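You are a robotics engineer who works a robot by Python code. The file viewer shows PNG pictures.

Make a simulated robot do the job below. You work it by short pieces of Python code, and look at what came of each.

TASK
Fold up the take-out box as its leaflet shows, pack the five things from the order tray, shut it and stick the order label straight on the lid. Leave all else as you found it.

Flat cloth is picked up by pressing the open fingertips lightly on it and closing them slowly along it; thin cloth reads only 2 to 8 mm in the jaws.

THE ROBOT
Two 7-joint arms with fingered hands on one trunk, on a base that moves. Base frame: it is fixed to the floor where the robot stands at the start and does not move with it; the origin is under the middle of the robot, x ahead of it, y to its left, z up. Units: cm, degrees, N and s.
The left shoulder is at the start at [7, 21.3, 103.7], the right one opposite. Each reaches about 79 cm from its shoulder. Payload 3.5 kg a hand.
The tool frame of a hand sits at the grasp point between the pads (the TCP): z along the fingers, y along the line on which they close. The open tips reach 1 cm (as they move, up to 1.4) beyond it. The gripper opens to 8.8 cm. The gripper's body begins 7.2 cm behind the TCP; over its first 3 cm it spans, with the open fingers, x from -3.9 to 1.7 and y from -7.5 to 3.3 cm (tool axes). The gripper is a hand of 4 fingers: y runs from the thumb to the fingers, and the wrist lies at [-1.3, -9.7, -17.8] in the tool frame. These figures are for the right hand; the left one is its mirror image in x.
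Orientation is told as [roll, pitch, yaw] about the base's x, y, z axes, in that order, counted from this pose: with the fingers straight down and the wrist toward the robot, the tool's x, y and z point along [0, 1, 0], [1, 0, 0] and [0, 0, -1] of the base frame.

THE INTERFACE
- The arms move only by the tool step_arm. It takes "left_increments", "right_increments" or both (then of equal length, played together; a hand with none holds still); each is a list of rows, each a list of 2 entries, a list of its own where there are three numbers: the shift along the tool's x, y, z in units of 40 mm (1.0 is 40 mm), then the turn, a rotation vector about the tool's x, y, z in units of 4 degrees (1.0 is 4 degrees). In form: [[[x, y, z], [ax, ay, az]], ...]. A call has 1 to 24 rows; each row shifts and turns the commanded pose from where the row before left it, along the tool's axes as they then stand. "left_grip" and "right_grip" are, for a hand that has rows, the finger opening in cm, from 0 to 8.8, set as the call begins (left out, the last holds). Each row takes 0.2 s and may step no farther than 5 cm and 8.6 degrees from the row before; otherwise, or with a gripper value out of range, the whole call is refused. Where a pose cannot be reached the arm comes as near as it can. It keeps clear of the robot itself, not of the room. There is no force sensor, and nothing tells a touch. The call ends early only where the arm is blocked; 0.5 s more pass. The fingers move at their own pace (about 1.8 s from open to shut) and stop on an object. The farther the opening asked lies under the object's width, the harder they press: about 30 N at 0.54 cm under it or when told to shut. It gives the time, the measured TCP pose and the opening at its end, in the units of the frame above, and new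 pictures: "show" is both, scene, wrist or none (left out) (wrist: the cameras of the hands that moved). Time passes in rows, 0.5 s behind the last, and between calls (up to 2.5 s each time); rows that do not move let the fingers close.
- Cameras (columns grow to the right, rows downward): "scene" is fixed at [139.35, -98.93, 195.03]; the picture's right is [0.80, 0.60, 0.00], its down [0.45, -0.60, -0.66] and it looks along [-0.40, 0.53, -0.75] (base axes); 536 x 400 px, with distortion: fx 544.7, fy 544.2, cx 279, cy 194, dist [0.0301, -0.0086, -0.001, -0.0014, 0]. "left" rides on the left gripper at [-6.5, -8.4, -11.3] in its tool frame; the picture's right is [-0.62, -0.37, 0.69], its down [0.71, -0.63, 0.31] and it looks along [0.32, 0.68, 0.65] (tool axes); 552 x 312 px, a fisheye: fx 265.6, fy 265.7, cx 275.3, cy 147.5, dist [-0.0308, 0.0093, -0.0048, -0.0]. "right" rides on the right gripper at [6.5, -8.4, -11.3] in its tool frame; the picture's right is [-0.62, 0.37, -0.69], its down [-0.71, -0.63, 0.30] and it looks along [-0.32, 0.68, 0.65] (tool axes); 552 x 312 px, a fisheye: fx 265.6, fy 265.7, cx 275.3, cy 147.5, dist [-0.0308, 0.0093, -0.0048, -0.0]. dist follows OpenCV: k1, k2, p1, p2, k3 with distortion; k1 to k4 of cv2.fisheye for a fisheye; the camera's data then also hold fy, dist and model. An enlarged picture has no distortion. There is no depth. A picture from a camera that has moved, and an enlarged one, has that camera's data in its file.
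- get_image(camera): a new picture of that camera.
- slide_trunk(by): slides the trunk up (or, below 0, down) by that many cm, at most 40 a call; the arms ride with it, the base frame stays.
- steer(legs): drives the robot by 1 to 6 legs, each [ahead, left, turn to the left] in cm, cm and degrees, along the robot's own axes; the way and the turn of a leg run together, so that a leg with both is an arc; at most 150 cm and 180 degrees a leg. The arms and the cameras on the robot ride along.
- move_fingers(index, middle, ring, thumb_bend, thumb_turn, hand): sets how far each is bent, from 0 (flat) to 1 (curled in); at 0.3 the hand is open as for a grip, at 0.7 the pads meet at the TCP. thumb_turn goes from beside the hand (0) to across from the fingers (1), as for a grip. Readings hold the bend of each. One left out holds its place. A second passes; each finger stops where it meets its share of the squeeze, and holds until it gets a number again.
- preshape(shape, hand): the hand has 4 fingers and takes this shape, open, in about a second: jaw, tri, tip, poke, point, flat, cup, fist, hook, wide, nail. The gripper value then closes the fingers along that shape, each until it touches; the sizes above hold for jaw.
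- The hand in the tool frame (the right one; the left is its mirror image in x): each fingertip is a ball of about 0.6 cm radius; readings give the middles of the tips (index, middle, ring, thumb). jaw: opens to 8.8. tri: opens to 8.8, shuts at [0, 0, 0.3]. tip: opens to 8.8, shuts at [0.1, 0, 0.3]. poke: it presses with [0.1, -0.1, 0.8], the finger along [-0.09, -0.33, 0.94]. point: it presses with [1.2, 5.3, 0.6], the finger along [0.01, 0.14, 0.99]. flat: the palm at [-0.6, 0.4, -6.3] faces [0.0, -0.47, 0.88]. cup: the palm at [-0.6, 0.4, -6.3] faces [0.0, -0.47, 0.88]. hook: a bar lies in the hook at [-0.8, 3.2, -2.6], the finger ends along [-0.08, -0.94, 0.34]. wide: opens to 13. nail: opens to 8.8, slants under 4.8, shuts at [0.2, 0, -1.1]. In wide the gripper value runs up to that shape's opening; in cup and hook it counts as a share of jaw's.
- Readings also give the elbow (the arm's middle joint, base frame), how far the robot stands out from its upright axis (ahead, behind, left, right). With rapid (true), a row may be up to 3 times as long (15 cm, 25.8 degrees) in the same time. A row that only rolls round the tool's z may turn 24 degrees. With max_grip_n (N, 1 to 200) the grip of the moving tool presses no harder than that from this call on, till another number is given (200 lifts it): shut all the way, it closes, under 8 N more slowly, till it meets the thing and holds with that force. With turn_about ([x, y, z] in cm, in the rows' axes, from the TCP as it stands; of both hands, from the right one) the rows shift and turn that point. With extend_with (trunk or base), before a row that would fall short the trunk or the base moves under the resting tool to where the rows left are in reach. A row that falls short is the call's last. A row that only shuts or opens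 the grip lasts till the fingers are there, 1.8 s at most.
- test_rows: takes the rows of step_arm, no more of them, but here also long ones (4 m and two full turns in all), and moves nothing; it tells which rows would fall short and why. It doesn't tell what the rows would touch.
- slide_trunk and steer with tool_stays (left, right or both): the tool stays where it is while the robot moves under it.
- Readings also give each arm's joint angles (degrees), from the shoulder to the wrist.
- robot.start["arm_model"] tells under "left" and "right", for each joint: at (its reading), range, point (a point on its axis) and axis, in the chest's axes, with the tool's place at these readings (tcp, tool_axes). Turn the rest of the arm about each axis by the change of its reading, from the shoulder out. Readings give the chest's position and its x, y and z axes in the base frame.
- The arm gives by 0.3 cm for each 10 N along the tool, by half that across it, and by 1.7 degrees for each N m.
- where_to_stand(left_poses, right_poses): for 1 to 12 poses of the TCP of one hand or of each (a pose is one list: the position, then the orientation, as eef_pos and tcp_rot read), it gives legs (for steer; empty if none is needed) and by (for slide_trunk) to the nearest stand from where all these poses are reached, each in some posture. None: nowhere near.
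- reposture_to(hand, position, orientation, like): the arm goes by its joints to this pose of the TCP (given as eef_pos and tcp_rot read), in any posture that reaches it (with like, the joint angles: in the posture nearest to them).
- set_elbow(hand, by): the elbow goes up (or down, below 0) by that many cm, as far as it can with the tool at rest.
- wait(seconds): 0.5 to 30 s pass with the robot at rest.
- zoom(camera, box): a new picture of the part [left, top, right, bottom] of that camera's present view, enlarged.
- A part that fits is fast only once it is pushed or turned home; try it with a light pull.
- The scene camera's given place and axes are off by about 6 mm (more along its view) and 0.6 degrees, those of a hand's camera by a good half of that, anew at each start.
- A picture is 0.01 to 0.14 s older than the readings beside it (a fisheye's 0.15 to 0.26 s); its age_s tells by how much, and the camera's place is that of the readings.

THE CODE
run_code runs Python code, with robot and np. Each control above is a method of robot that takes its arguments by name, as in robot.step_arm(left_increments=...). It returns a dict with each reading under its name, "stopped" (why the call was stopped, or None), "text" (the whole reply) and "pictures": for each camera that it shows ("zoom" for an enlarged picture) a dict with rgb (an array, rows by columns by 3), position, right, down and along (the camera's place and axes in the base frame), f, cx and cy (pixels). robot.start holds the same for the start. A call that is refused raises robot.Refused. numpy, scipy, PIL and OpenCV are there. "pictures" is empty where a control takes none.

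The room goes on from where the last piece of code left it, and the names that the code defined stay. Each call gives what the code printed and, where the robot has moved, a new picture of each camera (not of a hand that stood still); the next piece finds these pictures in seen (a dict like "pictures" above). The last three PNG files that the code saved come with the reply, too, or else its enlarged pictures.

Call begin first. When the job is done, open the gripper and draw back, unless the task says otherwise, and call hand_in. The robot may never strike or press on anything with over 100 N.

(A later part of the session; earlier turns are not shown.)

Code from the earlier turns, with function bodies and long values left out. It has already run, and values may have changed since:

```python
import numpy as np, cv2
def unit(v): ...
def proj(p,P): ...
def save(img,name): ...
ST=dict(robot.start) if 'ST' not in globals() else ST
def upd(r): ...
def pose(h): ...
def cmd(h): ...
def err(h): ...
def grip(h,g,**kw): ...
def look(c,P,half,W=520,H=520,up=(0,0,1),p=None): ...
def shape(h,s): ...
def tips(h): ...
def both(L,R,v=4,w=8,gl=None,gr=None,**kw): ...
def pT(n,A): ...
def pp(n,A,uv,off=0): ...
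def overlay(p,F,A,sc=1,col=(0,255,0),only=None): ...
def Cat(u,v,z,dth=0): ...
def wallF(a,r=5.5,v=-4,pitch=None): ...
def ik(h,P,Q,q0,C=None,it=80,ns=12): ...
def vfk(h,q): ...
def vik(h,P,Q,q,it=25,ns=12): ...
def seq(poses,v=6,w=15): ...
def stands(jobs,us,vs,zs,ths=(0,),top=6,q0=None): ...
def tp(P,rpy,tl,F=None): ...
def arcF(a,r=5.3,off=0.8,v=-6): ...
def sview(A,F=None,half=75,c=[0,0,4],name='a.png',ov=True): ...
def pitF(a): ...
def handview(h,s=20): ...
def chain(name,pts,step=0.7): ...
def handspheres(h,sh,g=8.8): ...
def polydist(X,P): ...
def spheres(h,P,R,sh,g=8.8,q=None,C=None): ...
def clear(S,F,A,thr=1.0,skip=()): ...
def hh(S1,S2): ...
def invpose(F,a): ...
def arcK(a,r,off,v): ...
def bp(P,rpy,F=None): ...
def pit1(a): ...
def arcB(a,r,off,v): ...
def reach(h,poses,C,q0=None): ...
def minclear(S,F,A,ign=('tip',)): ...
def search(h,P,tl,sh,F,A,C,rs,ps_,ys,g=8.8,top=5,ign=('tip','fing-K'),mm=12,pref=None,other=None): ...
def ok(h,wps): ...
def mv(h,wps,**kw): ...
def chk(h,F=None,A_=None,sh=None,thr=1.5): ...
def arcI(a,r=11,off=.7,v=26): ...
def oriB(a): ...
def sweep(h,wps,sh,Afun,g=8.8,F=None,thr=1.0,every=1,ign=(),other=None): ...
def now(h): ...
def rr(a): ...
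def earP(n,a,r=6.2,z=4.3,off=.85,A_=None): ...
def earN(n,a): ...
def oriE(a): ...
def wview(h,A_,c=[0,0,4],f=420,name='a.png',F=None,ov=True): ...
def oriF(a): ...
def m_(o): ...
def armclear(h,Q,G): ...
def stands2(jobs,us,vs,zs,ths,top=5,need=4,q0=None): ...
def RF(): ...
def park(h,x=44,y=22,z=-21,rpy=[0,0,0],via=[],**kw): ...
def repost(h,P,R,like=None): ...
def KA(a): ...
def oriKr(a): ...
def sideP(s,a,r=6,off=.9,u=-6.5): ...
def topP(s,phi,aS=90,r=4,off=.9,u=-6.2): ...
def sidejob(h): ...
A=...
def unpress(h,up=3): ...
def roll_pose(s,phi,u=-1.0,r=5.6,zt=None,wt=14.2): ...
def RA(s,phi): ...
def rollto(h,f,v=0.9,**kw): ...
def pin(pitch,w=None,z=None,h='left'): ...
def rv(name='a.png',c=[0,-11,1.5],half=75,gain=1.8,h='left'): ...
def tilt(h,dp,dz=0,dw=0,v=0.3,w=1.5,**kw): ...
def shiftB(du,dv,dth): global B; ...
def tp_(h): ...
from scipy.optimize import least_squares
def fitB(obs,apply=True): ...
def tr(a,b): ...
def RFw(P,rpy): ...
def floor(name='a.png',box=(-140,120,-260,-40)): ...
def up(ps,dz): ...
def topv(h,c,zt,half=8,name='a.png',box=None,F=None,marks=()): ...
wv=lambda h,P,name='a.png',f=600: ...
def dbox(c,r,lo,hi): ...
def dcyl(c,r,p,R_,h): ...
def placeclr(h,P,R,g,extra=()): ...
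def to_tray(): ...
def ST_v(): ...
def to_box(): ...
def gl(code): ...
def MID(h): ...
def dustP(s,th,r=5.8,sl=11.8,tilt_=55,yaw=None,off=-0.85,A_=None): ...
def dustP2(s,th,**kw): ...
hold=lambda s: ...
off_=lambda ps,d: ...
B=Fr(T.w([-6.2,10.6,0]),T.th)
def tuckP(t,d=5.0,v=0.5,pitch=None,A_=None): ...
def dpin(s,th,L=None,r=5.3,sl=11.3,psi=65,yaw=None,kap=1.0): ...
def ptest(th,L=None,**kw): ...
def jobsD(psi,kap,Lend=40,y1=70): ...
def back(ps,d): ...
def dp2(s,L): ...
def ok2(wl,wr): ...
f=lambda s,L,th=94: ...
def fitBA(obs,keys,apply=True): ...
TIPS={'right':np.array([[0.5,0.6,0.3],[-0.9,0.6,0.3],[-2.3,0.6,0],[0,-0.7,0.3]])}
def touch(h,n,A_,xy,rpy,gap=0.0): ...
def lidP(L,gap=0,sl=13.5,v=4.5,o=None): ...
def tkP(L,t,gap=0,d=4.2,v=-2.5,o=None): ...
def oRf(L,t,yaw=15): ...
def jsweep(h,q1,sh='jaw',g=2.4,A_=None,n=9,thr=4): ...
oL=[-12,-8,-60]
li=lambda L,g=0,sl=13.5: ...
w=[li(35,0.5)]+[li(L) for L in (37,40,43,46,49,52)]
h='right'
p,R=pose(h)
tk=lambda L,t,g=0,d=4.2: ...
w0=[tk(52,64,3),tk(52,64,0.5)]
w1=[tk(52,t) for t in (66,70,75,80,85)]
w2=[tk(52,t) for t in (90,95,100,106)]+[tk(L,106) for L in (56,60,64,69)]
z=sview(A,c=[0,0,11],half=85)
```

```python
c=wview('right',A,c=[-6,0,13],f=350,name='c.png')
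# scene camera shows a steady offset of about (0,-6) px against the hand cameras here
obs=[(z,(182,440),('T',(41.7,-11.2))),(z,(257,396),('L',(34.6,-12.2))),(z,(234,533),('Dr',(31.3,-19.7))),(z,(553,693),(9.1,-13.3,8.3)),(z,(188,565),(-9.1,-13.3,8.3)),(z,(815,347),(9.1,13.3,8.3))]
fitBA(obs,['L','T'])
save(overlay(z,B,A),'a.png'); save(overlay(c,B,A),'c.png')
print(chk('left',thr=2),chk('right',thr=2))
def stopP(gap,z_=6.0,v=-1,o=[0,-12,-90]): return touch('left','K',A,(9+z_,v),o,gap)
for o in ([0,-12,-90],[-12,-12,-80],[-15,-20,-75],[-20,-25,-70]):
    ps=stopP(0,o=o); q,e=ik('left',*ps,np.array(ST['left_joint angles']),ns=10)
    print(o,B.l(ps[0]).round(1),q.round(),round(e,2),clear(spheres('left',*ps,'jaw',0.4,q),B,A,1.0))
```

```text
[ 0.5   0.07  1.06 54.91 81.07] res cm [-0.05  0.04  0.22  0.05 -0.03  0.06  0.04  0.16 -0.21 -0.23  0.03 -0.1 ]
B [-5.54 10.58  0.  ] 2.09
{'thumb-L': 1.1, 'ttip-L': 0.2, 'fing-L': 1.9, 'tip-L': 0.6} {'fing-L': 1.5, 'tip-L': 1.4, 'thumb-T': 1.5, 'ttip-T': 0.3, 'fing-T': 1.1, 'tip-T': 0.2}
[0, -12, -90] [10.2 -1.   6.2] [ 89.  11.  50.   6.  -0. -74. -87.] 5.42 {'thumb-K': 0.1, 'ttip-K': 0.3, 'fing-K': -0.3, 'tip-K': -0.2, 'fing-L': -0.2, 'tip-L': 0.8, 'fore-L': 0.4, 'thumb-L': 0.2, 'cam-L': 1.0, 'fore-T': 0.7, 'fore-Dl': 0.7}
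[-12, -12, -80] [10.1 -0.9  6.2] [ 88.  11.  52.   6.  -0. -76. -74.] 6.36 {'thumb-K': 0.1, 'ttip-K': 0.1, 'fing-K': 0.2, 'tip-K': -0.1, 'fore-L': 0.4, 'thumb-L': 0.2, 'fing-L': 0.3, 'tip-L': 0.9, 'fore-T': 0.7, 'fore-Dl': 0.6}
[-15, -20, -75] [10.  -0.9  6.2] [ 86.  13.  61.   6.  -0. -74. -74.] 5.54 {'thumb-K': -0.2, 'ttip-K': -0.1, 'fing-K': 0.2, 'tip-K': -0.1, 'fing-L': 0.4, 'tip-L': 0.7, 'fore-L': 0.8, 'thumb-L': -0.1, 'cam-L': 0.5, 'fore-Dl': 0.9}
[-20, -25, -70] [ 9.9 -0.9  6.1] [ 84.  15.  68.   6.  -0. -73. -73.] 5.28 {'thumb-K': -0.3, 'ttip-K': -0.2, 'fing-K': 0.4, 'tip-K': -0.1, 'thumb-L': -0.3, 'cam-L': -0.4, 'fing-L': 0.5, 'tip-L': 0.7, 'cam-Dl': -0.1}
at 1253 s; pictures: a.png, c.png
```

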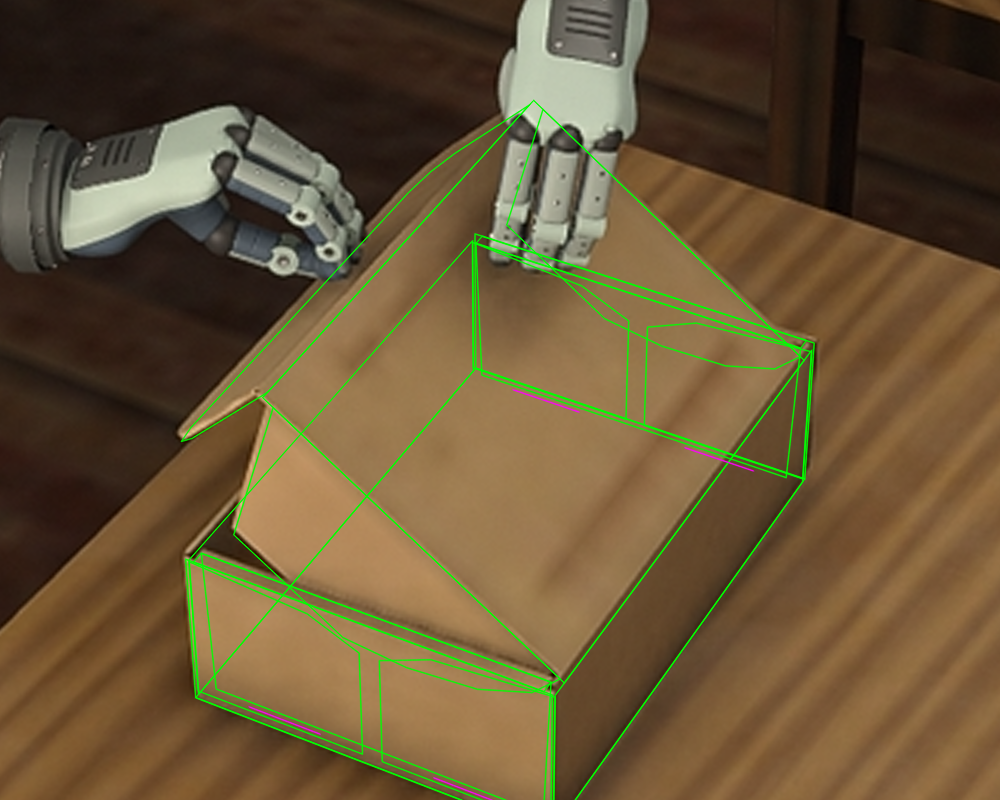

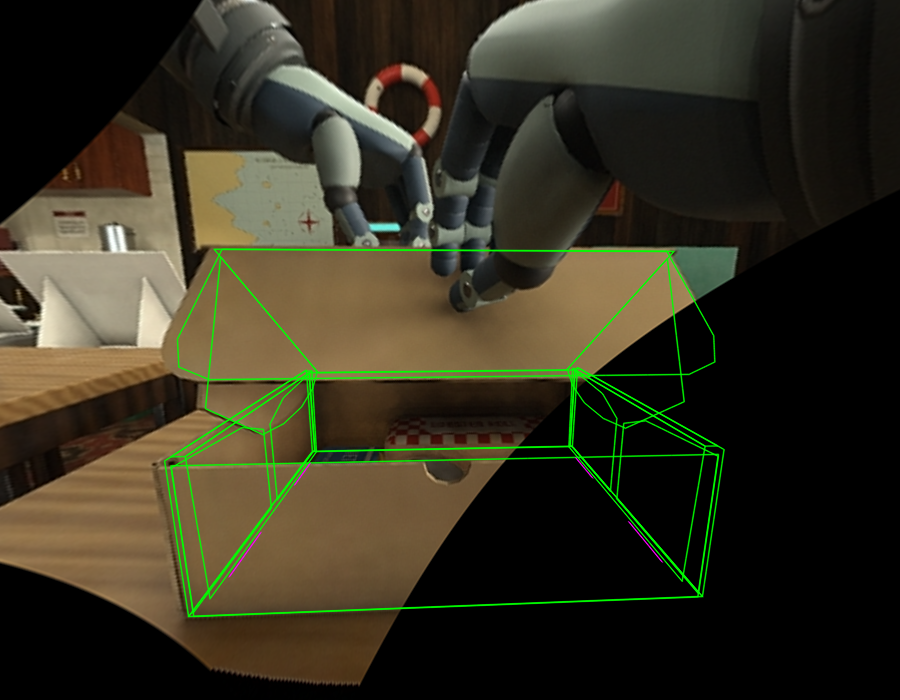

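```python
shiftB(-0.1,0.15,-0.4)
li=lambda L,g=0,sl=8.5: lidP(L,g,sl=sl,v=2,o=oL)
w=[lidP(55,1.2,sl=13.5,v=3,o=oL),li(55,1.2),li(55,0.3)]
print(ok('left',w+[li(70)]))
sweep('left',w,'jaw',A,g=0.4,thr=1.5,other=now('right'))
mv('left',w,v=1,w=3)
mv('left',[li(55,-0.1)],v=0.2)
z=sview(A,c=[0,0,11],half=85)
```

```text
B [-5.64 10.72  0.  ] 1.69
True
0 [120, 35, 60, 63, 37, -43, -77] 0.0 {'ttip-L': 1.0, 'tip-L': 1.4}
1 [113, 26, 53, 46, 27, -52, -74] 0.0 {'ttip-L': 1.0, 'tip-L': 1.4}
2 [113, 28, 52, 50, 25, -50, -73] 0.0 {'thumb-L': 1.1, 'ttip-L': 0.1, 'tip-L': 0.5}
left pos [62.13, 3.7, 92.66] rot [-12.1, -8.1, -49.7] open 0.4 err [-0.31  0.13  0.14] [-0.1  0.  -0.2] J [112, 30, 59, 50, 35, -48, -80] t 1254.7
left pos [62.09, 3.83, 92.34] rot [-12.1, -8.1, -49.7] open 0.54 err [-0.12  0.3   0.15] [-0.1  0.  -0.2] J [112, 30, 60, 51, 35, -47, -80] t 1255.6
at 1256 s; pictures: scene, left, a.png
```

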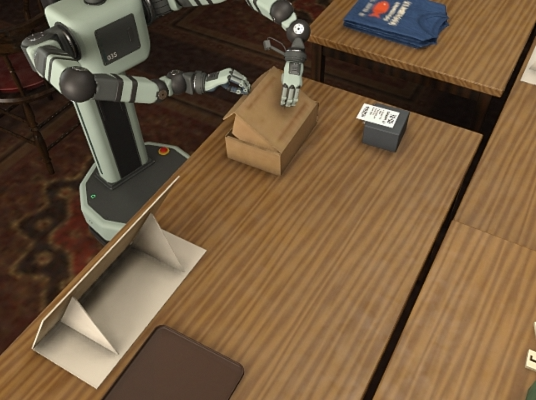

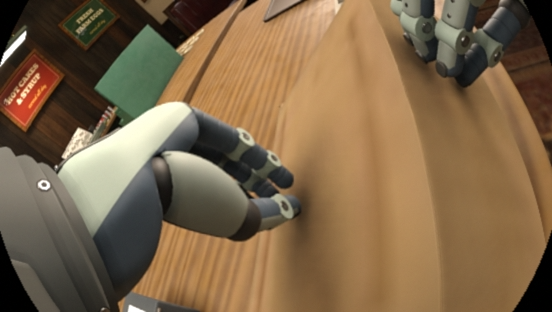

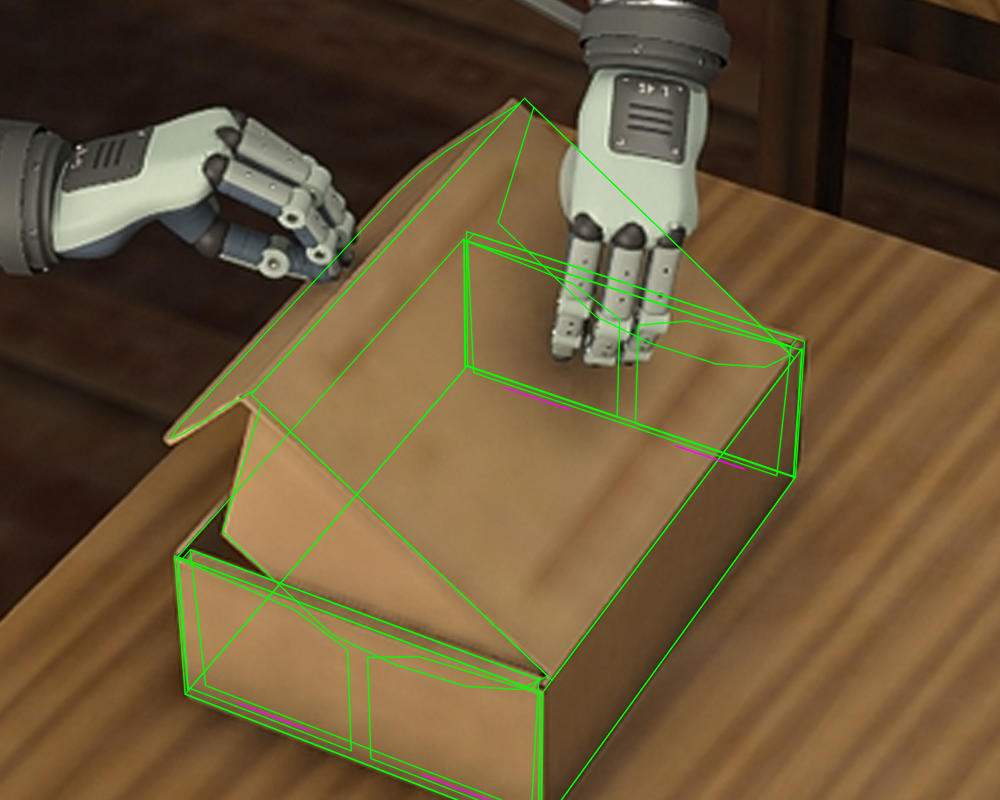

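```python
A.update(L=56.3,T=81)
pc=cmd('right')[0]
r=least_squares(lambda x:(tkP(56.3,81,x[0],d=x[1],v=x[2],o=oRf(52,85,22))[0]-pc),[0,4,0]); print(r.x.round(2))
g0,d0,v0=r.x
tk=lambda L,t,g=0,d=None: tkP(L,t,g0+g,d=d0 if d is None else d,v=v0,o=oRf(L,t,22))
w=[tk(56.3,t) for t in (84,88,92,96)]
print([B.l(p).round(2).tolist() for p,R in [cmd('right')]+w])
mv('right',w,v=0.25,w=1.5)
A.update(T=96)
z=sview(A,c=[0,0,11],half=85); c=wview('right',A,c=[-6,0,13],f=350,name='c.png')
print(err('left'),ST['left_opening'])
```

```text
[ 0.46  3.16 -0.12]
[[-8.8, -0.38, 16.72], [-8.78, -0.39, 16.59], [-8.73, -0.39, 16.41], [-8.68, -0.39, 16.22], [-8.61, -0.39, 16.04]]
right pos [51.58, -1.15, 94.49] rot [-0.3, -61.2, 32.3] open 0.68 err [ 0.03 -0.14  0.12] [-0.3  0.2 -0.4] J [102, 12, 52, 102, -45, 50, -93] t 1257.8
(array([-0.21,  0.16,  0.04]), array([-0.1,  0.1, -0.2])) 0.49
at 1258 s; pictures: scene, right, a.png, c.png
```

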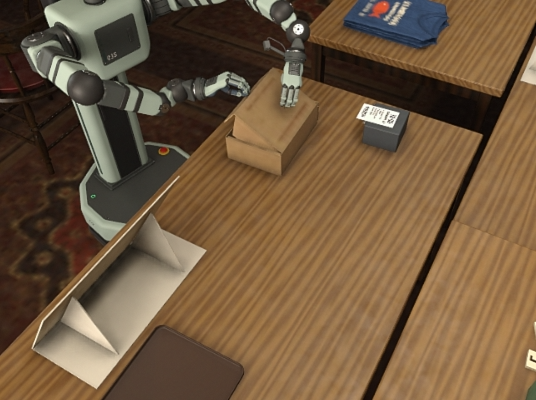

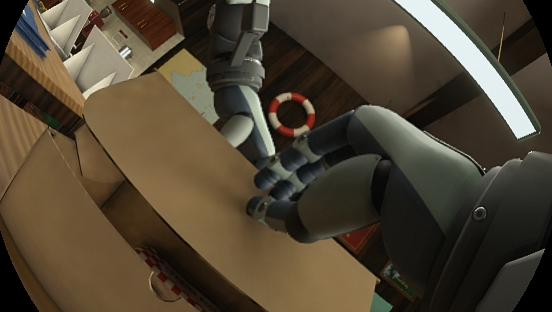

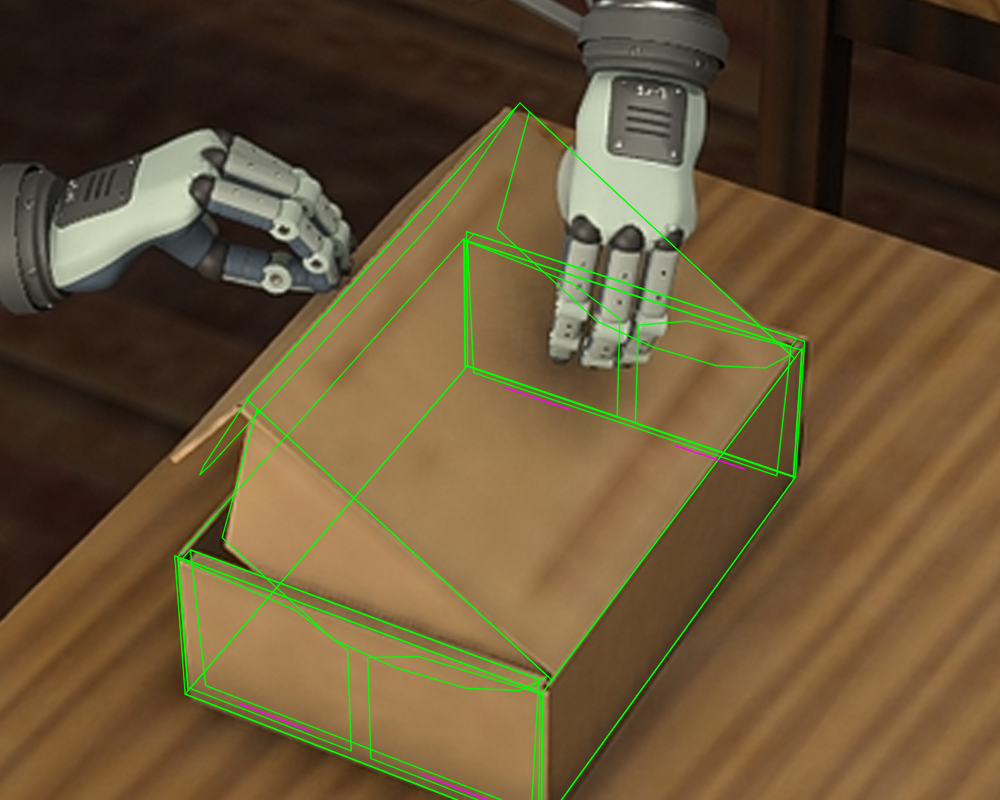

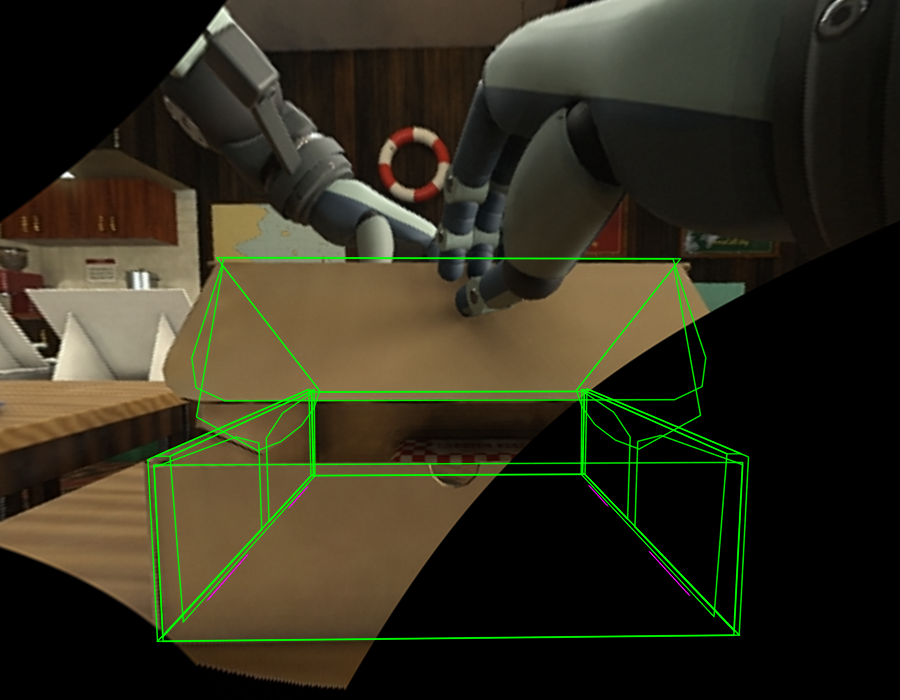

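```python
for h in ('left','right'):
    p,R=pose(h); print(h,(((tips(h)-p)@R)-TIPS[h]).round(2).tolist()); print([B.l(t).round(2).tolist() for t in tips(h)])
obs=[(z,(172,464),('T',(41.7,-11.2))),(z,(241,411),('L',(34.6,-12.2))),(z,(225,549),('Dr',(31.3,-19.7))),(z,(546,693),(9.1,-13.3,8.3)),(z,(179,561),(-9.1,-13.3,8.3)),(z,(807,342),(9.1,13.3,8.3)),(z,(508,112),('L',(34.6,12.2)))]
fitBA(obs,['L','T'])
print(pp('L',A,(34.6,0)).round(2),pp('T',A,(42.3,0)).round(2))
h0=pp('L',A,(34.6,0)); e=unit(pp('T',A,(42.3,0))-h0); n_=unit(pp('T',A,(40,0),-1)-pp('T',A,(40,0),0))
for t in tips('right'): q=B.l(t)-h0; print('d %.2f off %.2f'%(q@e,q@n_))
zz=look('scene',B.w([-7,-12,13]),30,W=900,H=700); save(overlay(zz,B,A),'a.png')
```

```text
left [[0.0, 0.0, -0.0], [-0.0, -0.0, 0.0], [0.0, 0.0, 0.0], [-0.1, -0.24, 0.08]]
[[2.48, 1.36, 13.84], [3.63, 1.95, 13.49], [4.93, 2.57, 13.52], [1.93, 3.18, 13.51]]
right [[0.0, -0.0, -0.0], [0.08, 0.16, -0.07], [-0.12, 0.05, -0.05], [0.02, 0.08, -0.04]]
[[-8.2, 0.16, 16.66], [-7.64, -1.06, 16.83], [-7.38, -2.57, 16.95], [-8.85, -0.67, 15.34]]
[ 0.08  0.02  0.64 58.87 82.41] res cm [-0.02  0.01  0.05 -0.05  0.    0.11  0.07  0.04 -0.14 -0.09 -0.06 -0.04  0.09 -0.  ]
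B [-5.56 10.75  0.  ] 2.33
[-5.94  0.   17.17] [-10.75   0.    11.16]
d 1.86 off 1.51
d 1.39 off 1.19
d 1.14 off 1.08
d 3.31 off 1.20
at 1258 s; pictures: a.png
```

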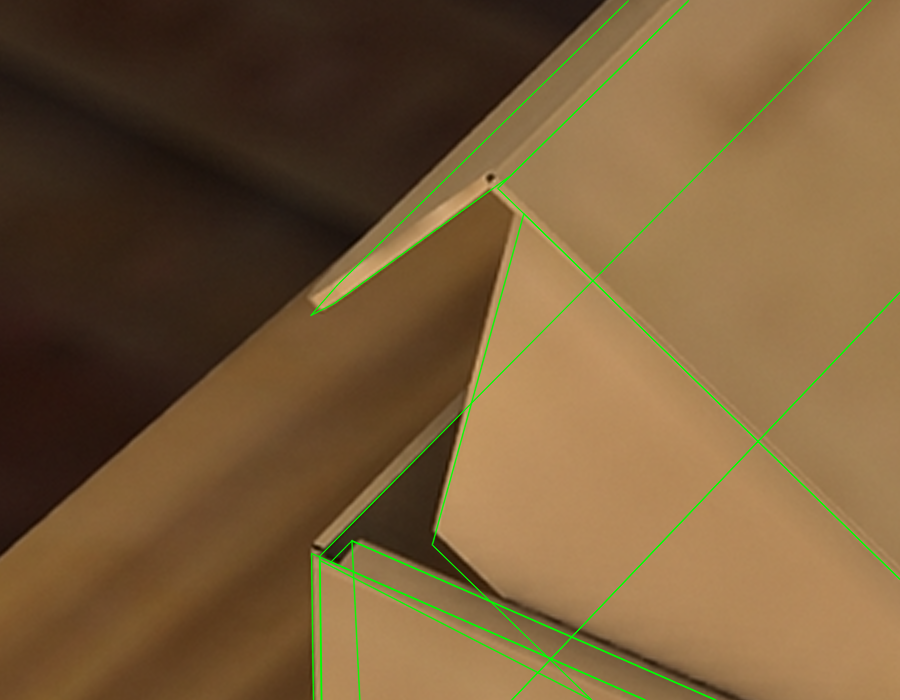

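```python
p,R=cmd('right')
mv('right',[(p+B.R@[-0.8,0,0.8],R),(p+B.R@[-2.5,0,2.5],R),(p+B.R@[-7,-1,4],R)],v=0.8)
shape('right','poke'); upd(robot.wait(seconds=0.7))
p,R=pose('right'); tp_r=((tips('right')-p)@R); print(tp_r.round(2).tolist())
z=sview(dict(A,T=64,L=56),c=[0,0,11],half=85); c=wview('right',dict(A,T=64,L=56),c=[-6,0,13],f=400,name='c.png'); d_=wview('left',dict(A,T=64,L=56),c=[-4,0,15],f=300,name='b.png')
```

```text
right pos [44.98, -3.32, 98.35] rot [-0.3, -61.1, 32.6] open 0.64 err [ 0.1   0.02 -0.02] [-0.3  0.2 -0.1] J [108, 18, 51, 121, -55, 58, -106] t 1260.8
[[0.24, -0.03, 0.3], [-0.73, -0.24, -3.91], [-2.05, -0.65, -4.6], [0.57, -0.35, -3.44]]
at 1263 s; pictures: scene, right, a.png, c.png, b.png
```

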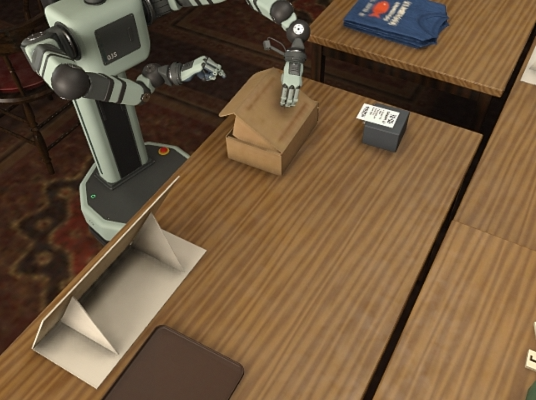

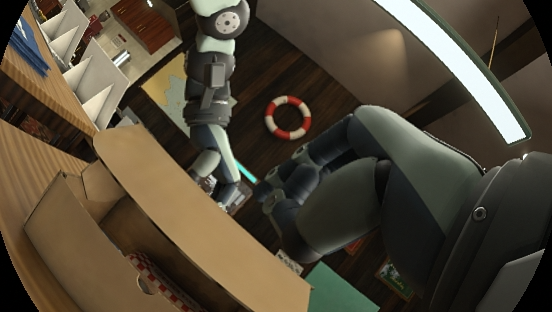

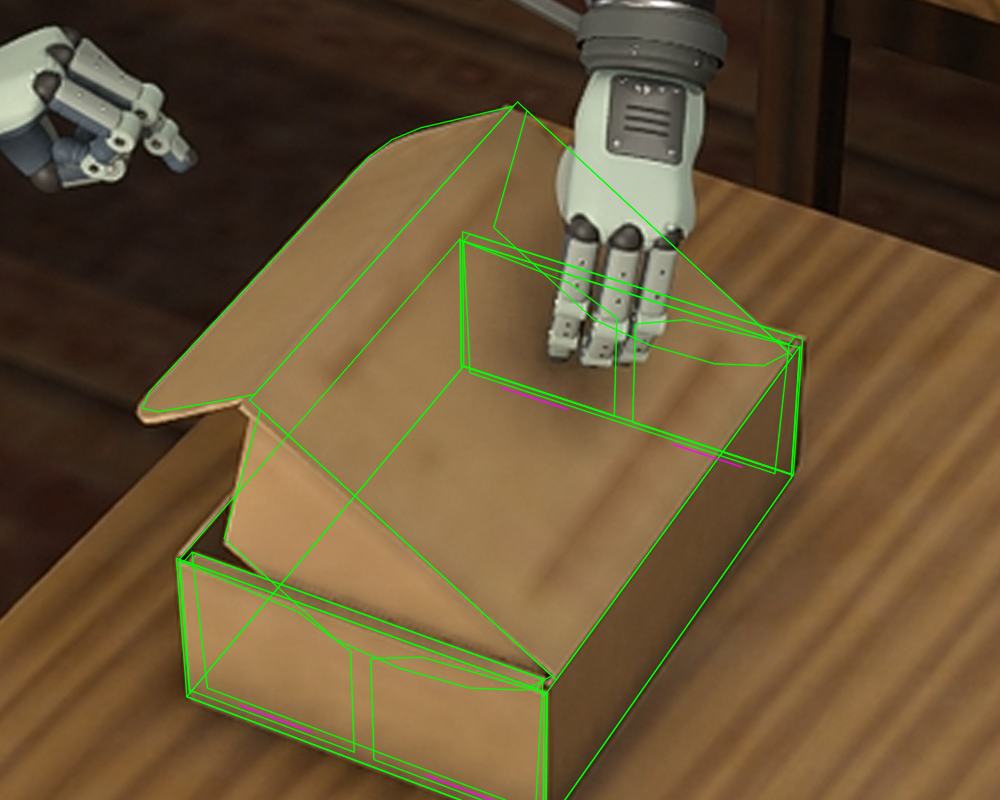

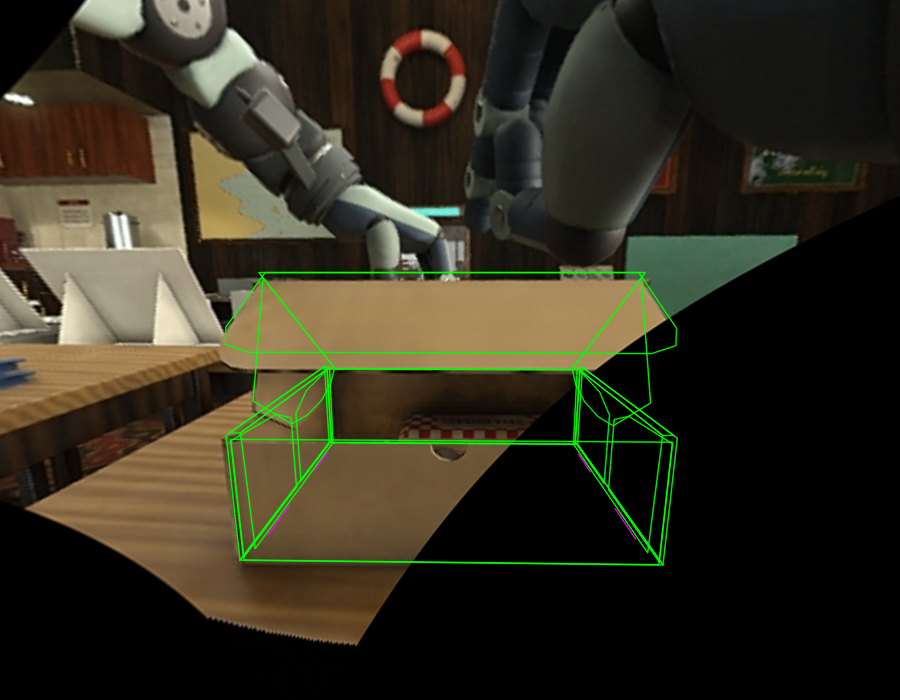

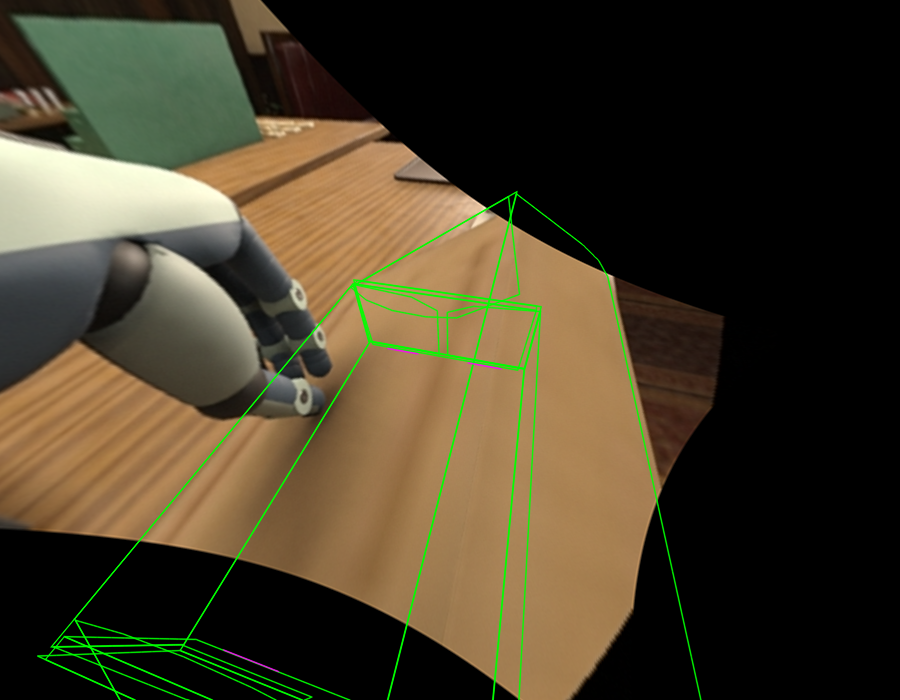

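```python
mv('left',[li(54,-0.1),li(51,-0.1)],v=0.3)
BALL=tp_r[0].copy()
def pk(L,t,gap=0,d=5.7,v=0.0,yaw=22):
    A_=dict(A,L=L,T=t); q=B.w(pp('T',A_,(34.6+d,v),-(0.95+gap))); R=B.rot([0,np.interp(L+t,[115,158,174],[-50,-64,-70]),yaw]); return (q-R@BALL,R)
A.update(L=52.5,T=64)
w=[pk(52.5,64,4),pk(52.5,64,1)]
print(ok('right',w+[pk(52,85),pk(52,106),pk(60,106),pk(67,106)]))
z=sview(A,c=[0,0,11],half=85)
c=wview('right',A,c=[-6,0,13],f=400,name='c.png')
try: sweep('right',w,'poke',A,g=0,thr=2.5,other=now('left'))
except Exception as e: print('nosweep',e)
```

```text
left pos [62.6, 3.83, 92.67] rot [-11.9, -7.8, -48.9] open 0.48 err [-0.06  0.16  0.03] [0.2 0.1 0. ] J [112, 29, 59, 48, 35, -48, -80] t 1264.0
True
0 [111, 21, 70, 114, 1, 50, -67] 0.0 {}
1 [107, 19, 66, 111, -8, 49, -73] 0.0 {'fing-T': 2.5, 'tip-T': 1.2}
at 1264 s; pictures: scene, left, a.png, c.png
```

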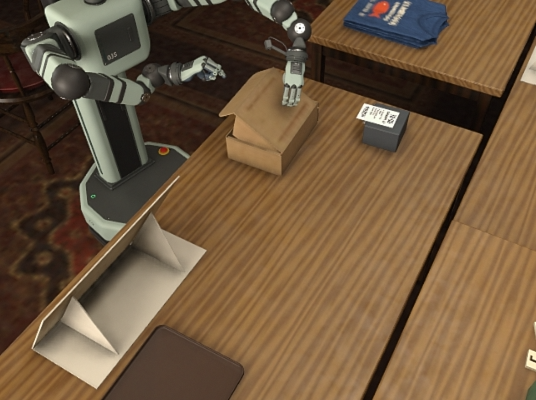

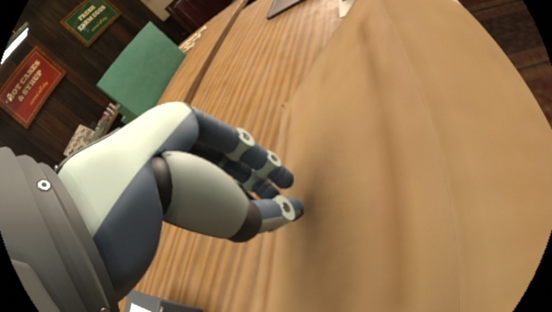

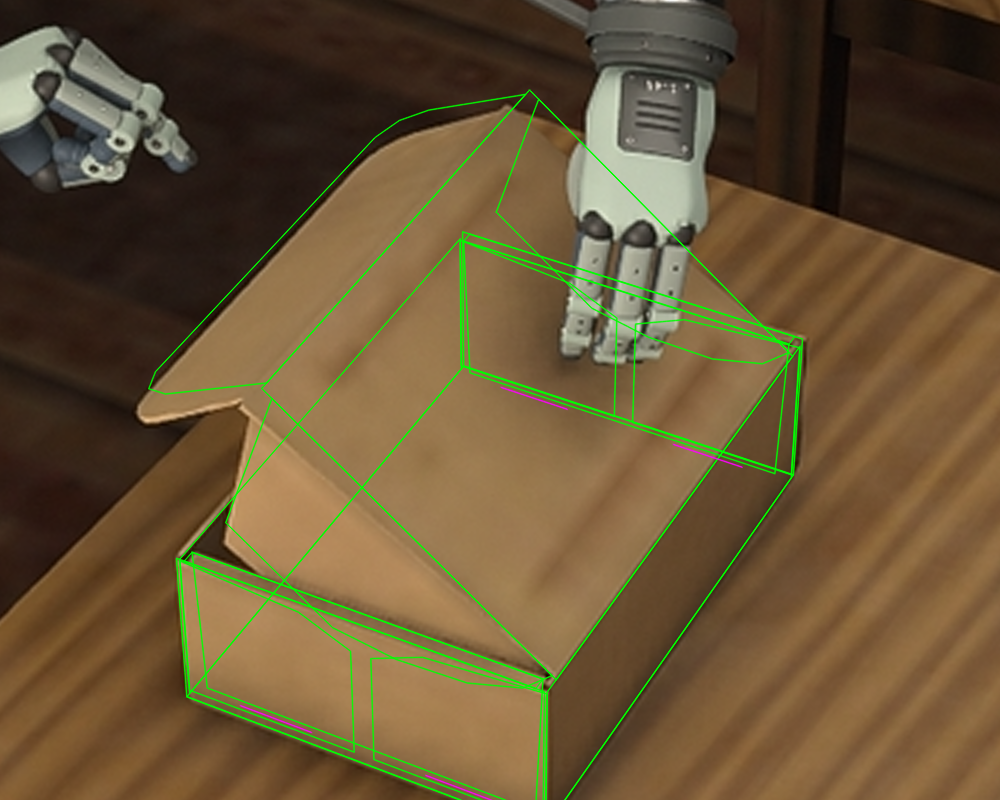

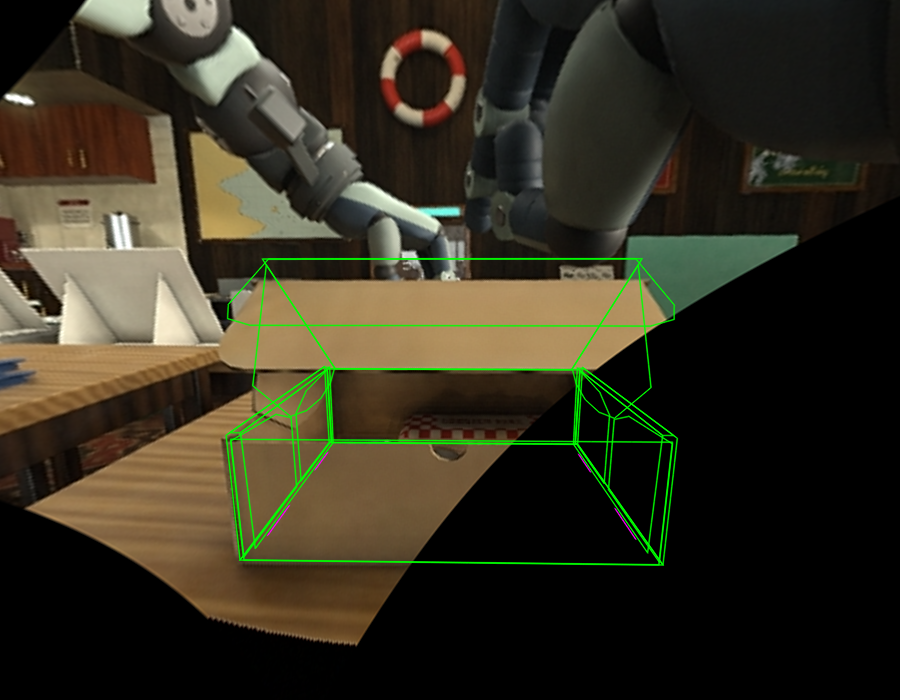

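```python
A.update(L=58.3,T=64)
mv('left',[li(55,-0.1),li(57.3,-0.1)],v=0.3)
w=[pk(58,64,4),pk(58,64,1)]
mv('right',w,v=1.2,w=3)
mv('right',[pk(57.5,t) for t in (64,70,75,80,85)],v=0.3,w=1.5)
A.update(T=85)
z=sview(A,c=[0,0,11],half=85)
c=wview('right',A,c=[-6,0,12],f=400,name='c.png')
p,R=pose('right'); print((((tips('right')-p)@R)[0]-BALL).round(2), err('left'),ST['left_opening'])
```

```text
left pos [61.99, 3.75, 92.18] rot [-12.0, -7.9, -48.9] open 0.47 err [-0.06  0.2   0.26] [0.1 0.1 0. ] J [112, 31, 60, 52, 34, -45, -80] t 1265.3
right pos [48.71, -1.71, 94.37] rot [-0.8, -52.2, 33.6] open 0.0 err [ 0.18 -0.12 -0.2 ] [-0.5 -0.2 -0.1] J [108, 17, 57, 112, -22, 52, -80] t 1267.0
right pos [50.39, -1.29, 91.93] rot [-0.2, -58.7, 33.2] open 0.0 err [ 0.19 -0.02 -0.16] [-0.2  0.2 -0.1] J [102, 11, 48, 104, -47, 50, -93] t 1269.8
[-0.06 -0.05 -0.01] (array([-0.07,  0.13,  0.07]), array([0.2, 0.1, 0.1])) 0.37
at 1270 s; pictures: scene, right, left, a.png, c.png
```

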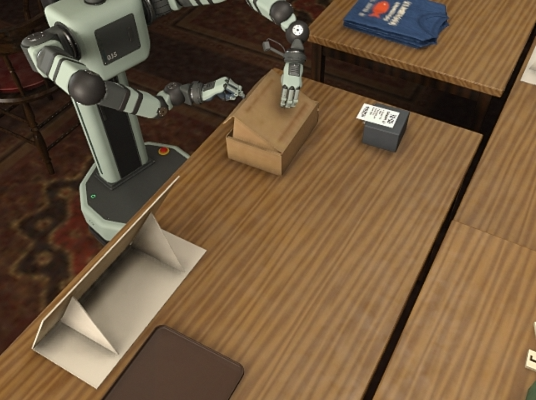

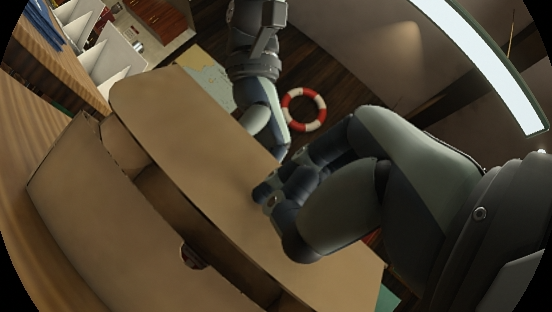

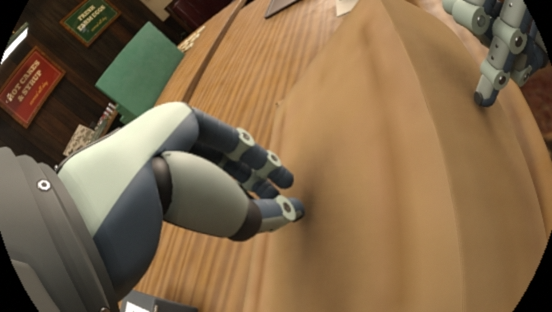

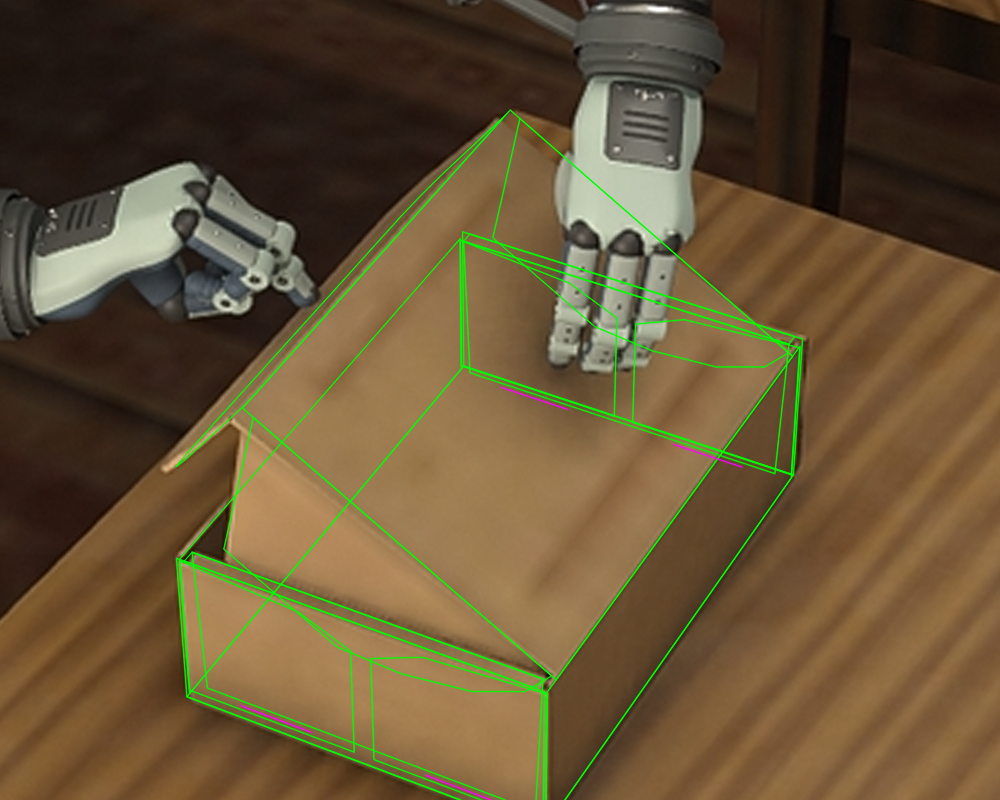

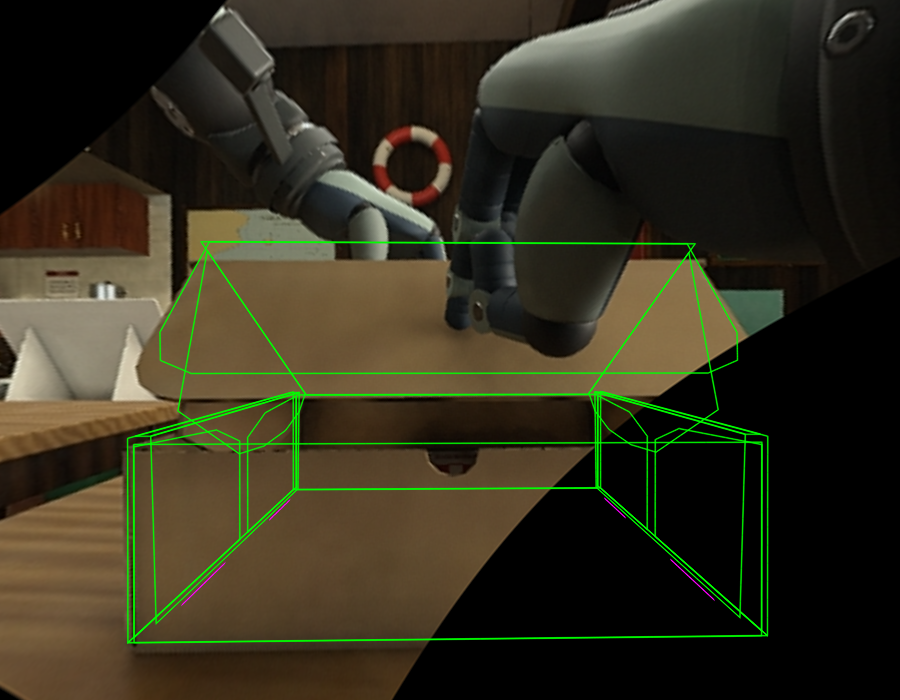

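```python
obs=[(z,(165,473),('T',(41.7,-11.2))),(z,(232,423),('L',(34.6,-12.2))),(z,(228,565),('Dr',(31.3,-19.7))),(z,(547,693),(9.1,-13.3,8.3)),(z,(180,561),(-9.1,-13.3,8.3)),(z,(807,342),(9.1,13.3,8.3)),(z,(499,124),('L',(34.6,12.2)))]
fitBA(obs,['L','T'])
def rel_t():
    h0=pp('L',A,(34.6,0)); e=unit(pp('T',A,(42.3,0))-h0); n_=unit(pp('T',A,(40,0),-1)-pp('T',A,(40,0),0))
    q=B.l(tips('right')[0]); print('hinge',h0.round(2),'tip',pp('T',A,(42.3,0)).round(2),'ball',q.round(2),'d %.2f off %.2f'%((q-h0)@e,(q-h0)@n_))
rel_t()
save(overlay(c,B,A),'c.png')
d_=wview('left',A,c=[-7,-1,15],f=500,name='b.png')
zz=look('scene',B.w([-8,-6,13]),34,W=1000,H=800); im=overlay(zz,B,A).copy()
import cv2
u_=proj(zz,tips('right')[0])[0]; cv2.circle(im,(int(u_[0]),int(u_[1])),4,(255,0,0),-1); save(im,'a.png')
```

```text
[ 0.11  0.05  0.03 62.07 78.66] res cm [-0.07  0.07  0.1  -0.04 -0.06  0.07  0.09  0.03 -0.13 -0.09 -0.03 -0.06  0.11 -0.01]
B [-5.45 10.8   0.  ] 2.37
hinge [-6.42  0.   16.32] tip [-11.29   0.    10.36] ball [-9.88 -0.17 13.38] d 4.47 off 0.82
at 1270 s; pictures: c.png, b.png, a.png
```

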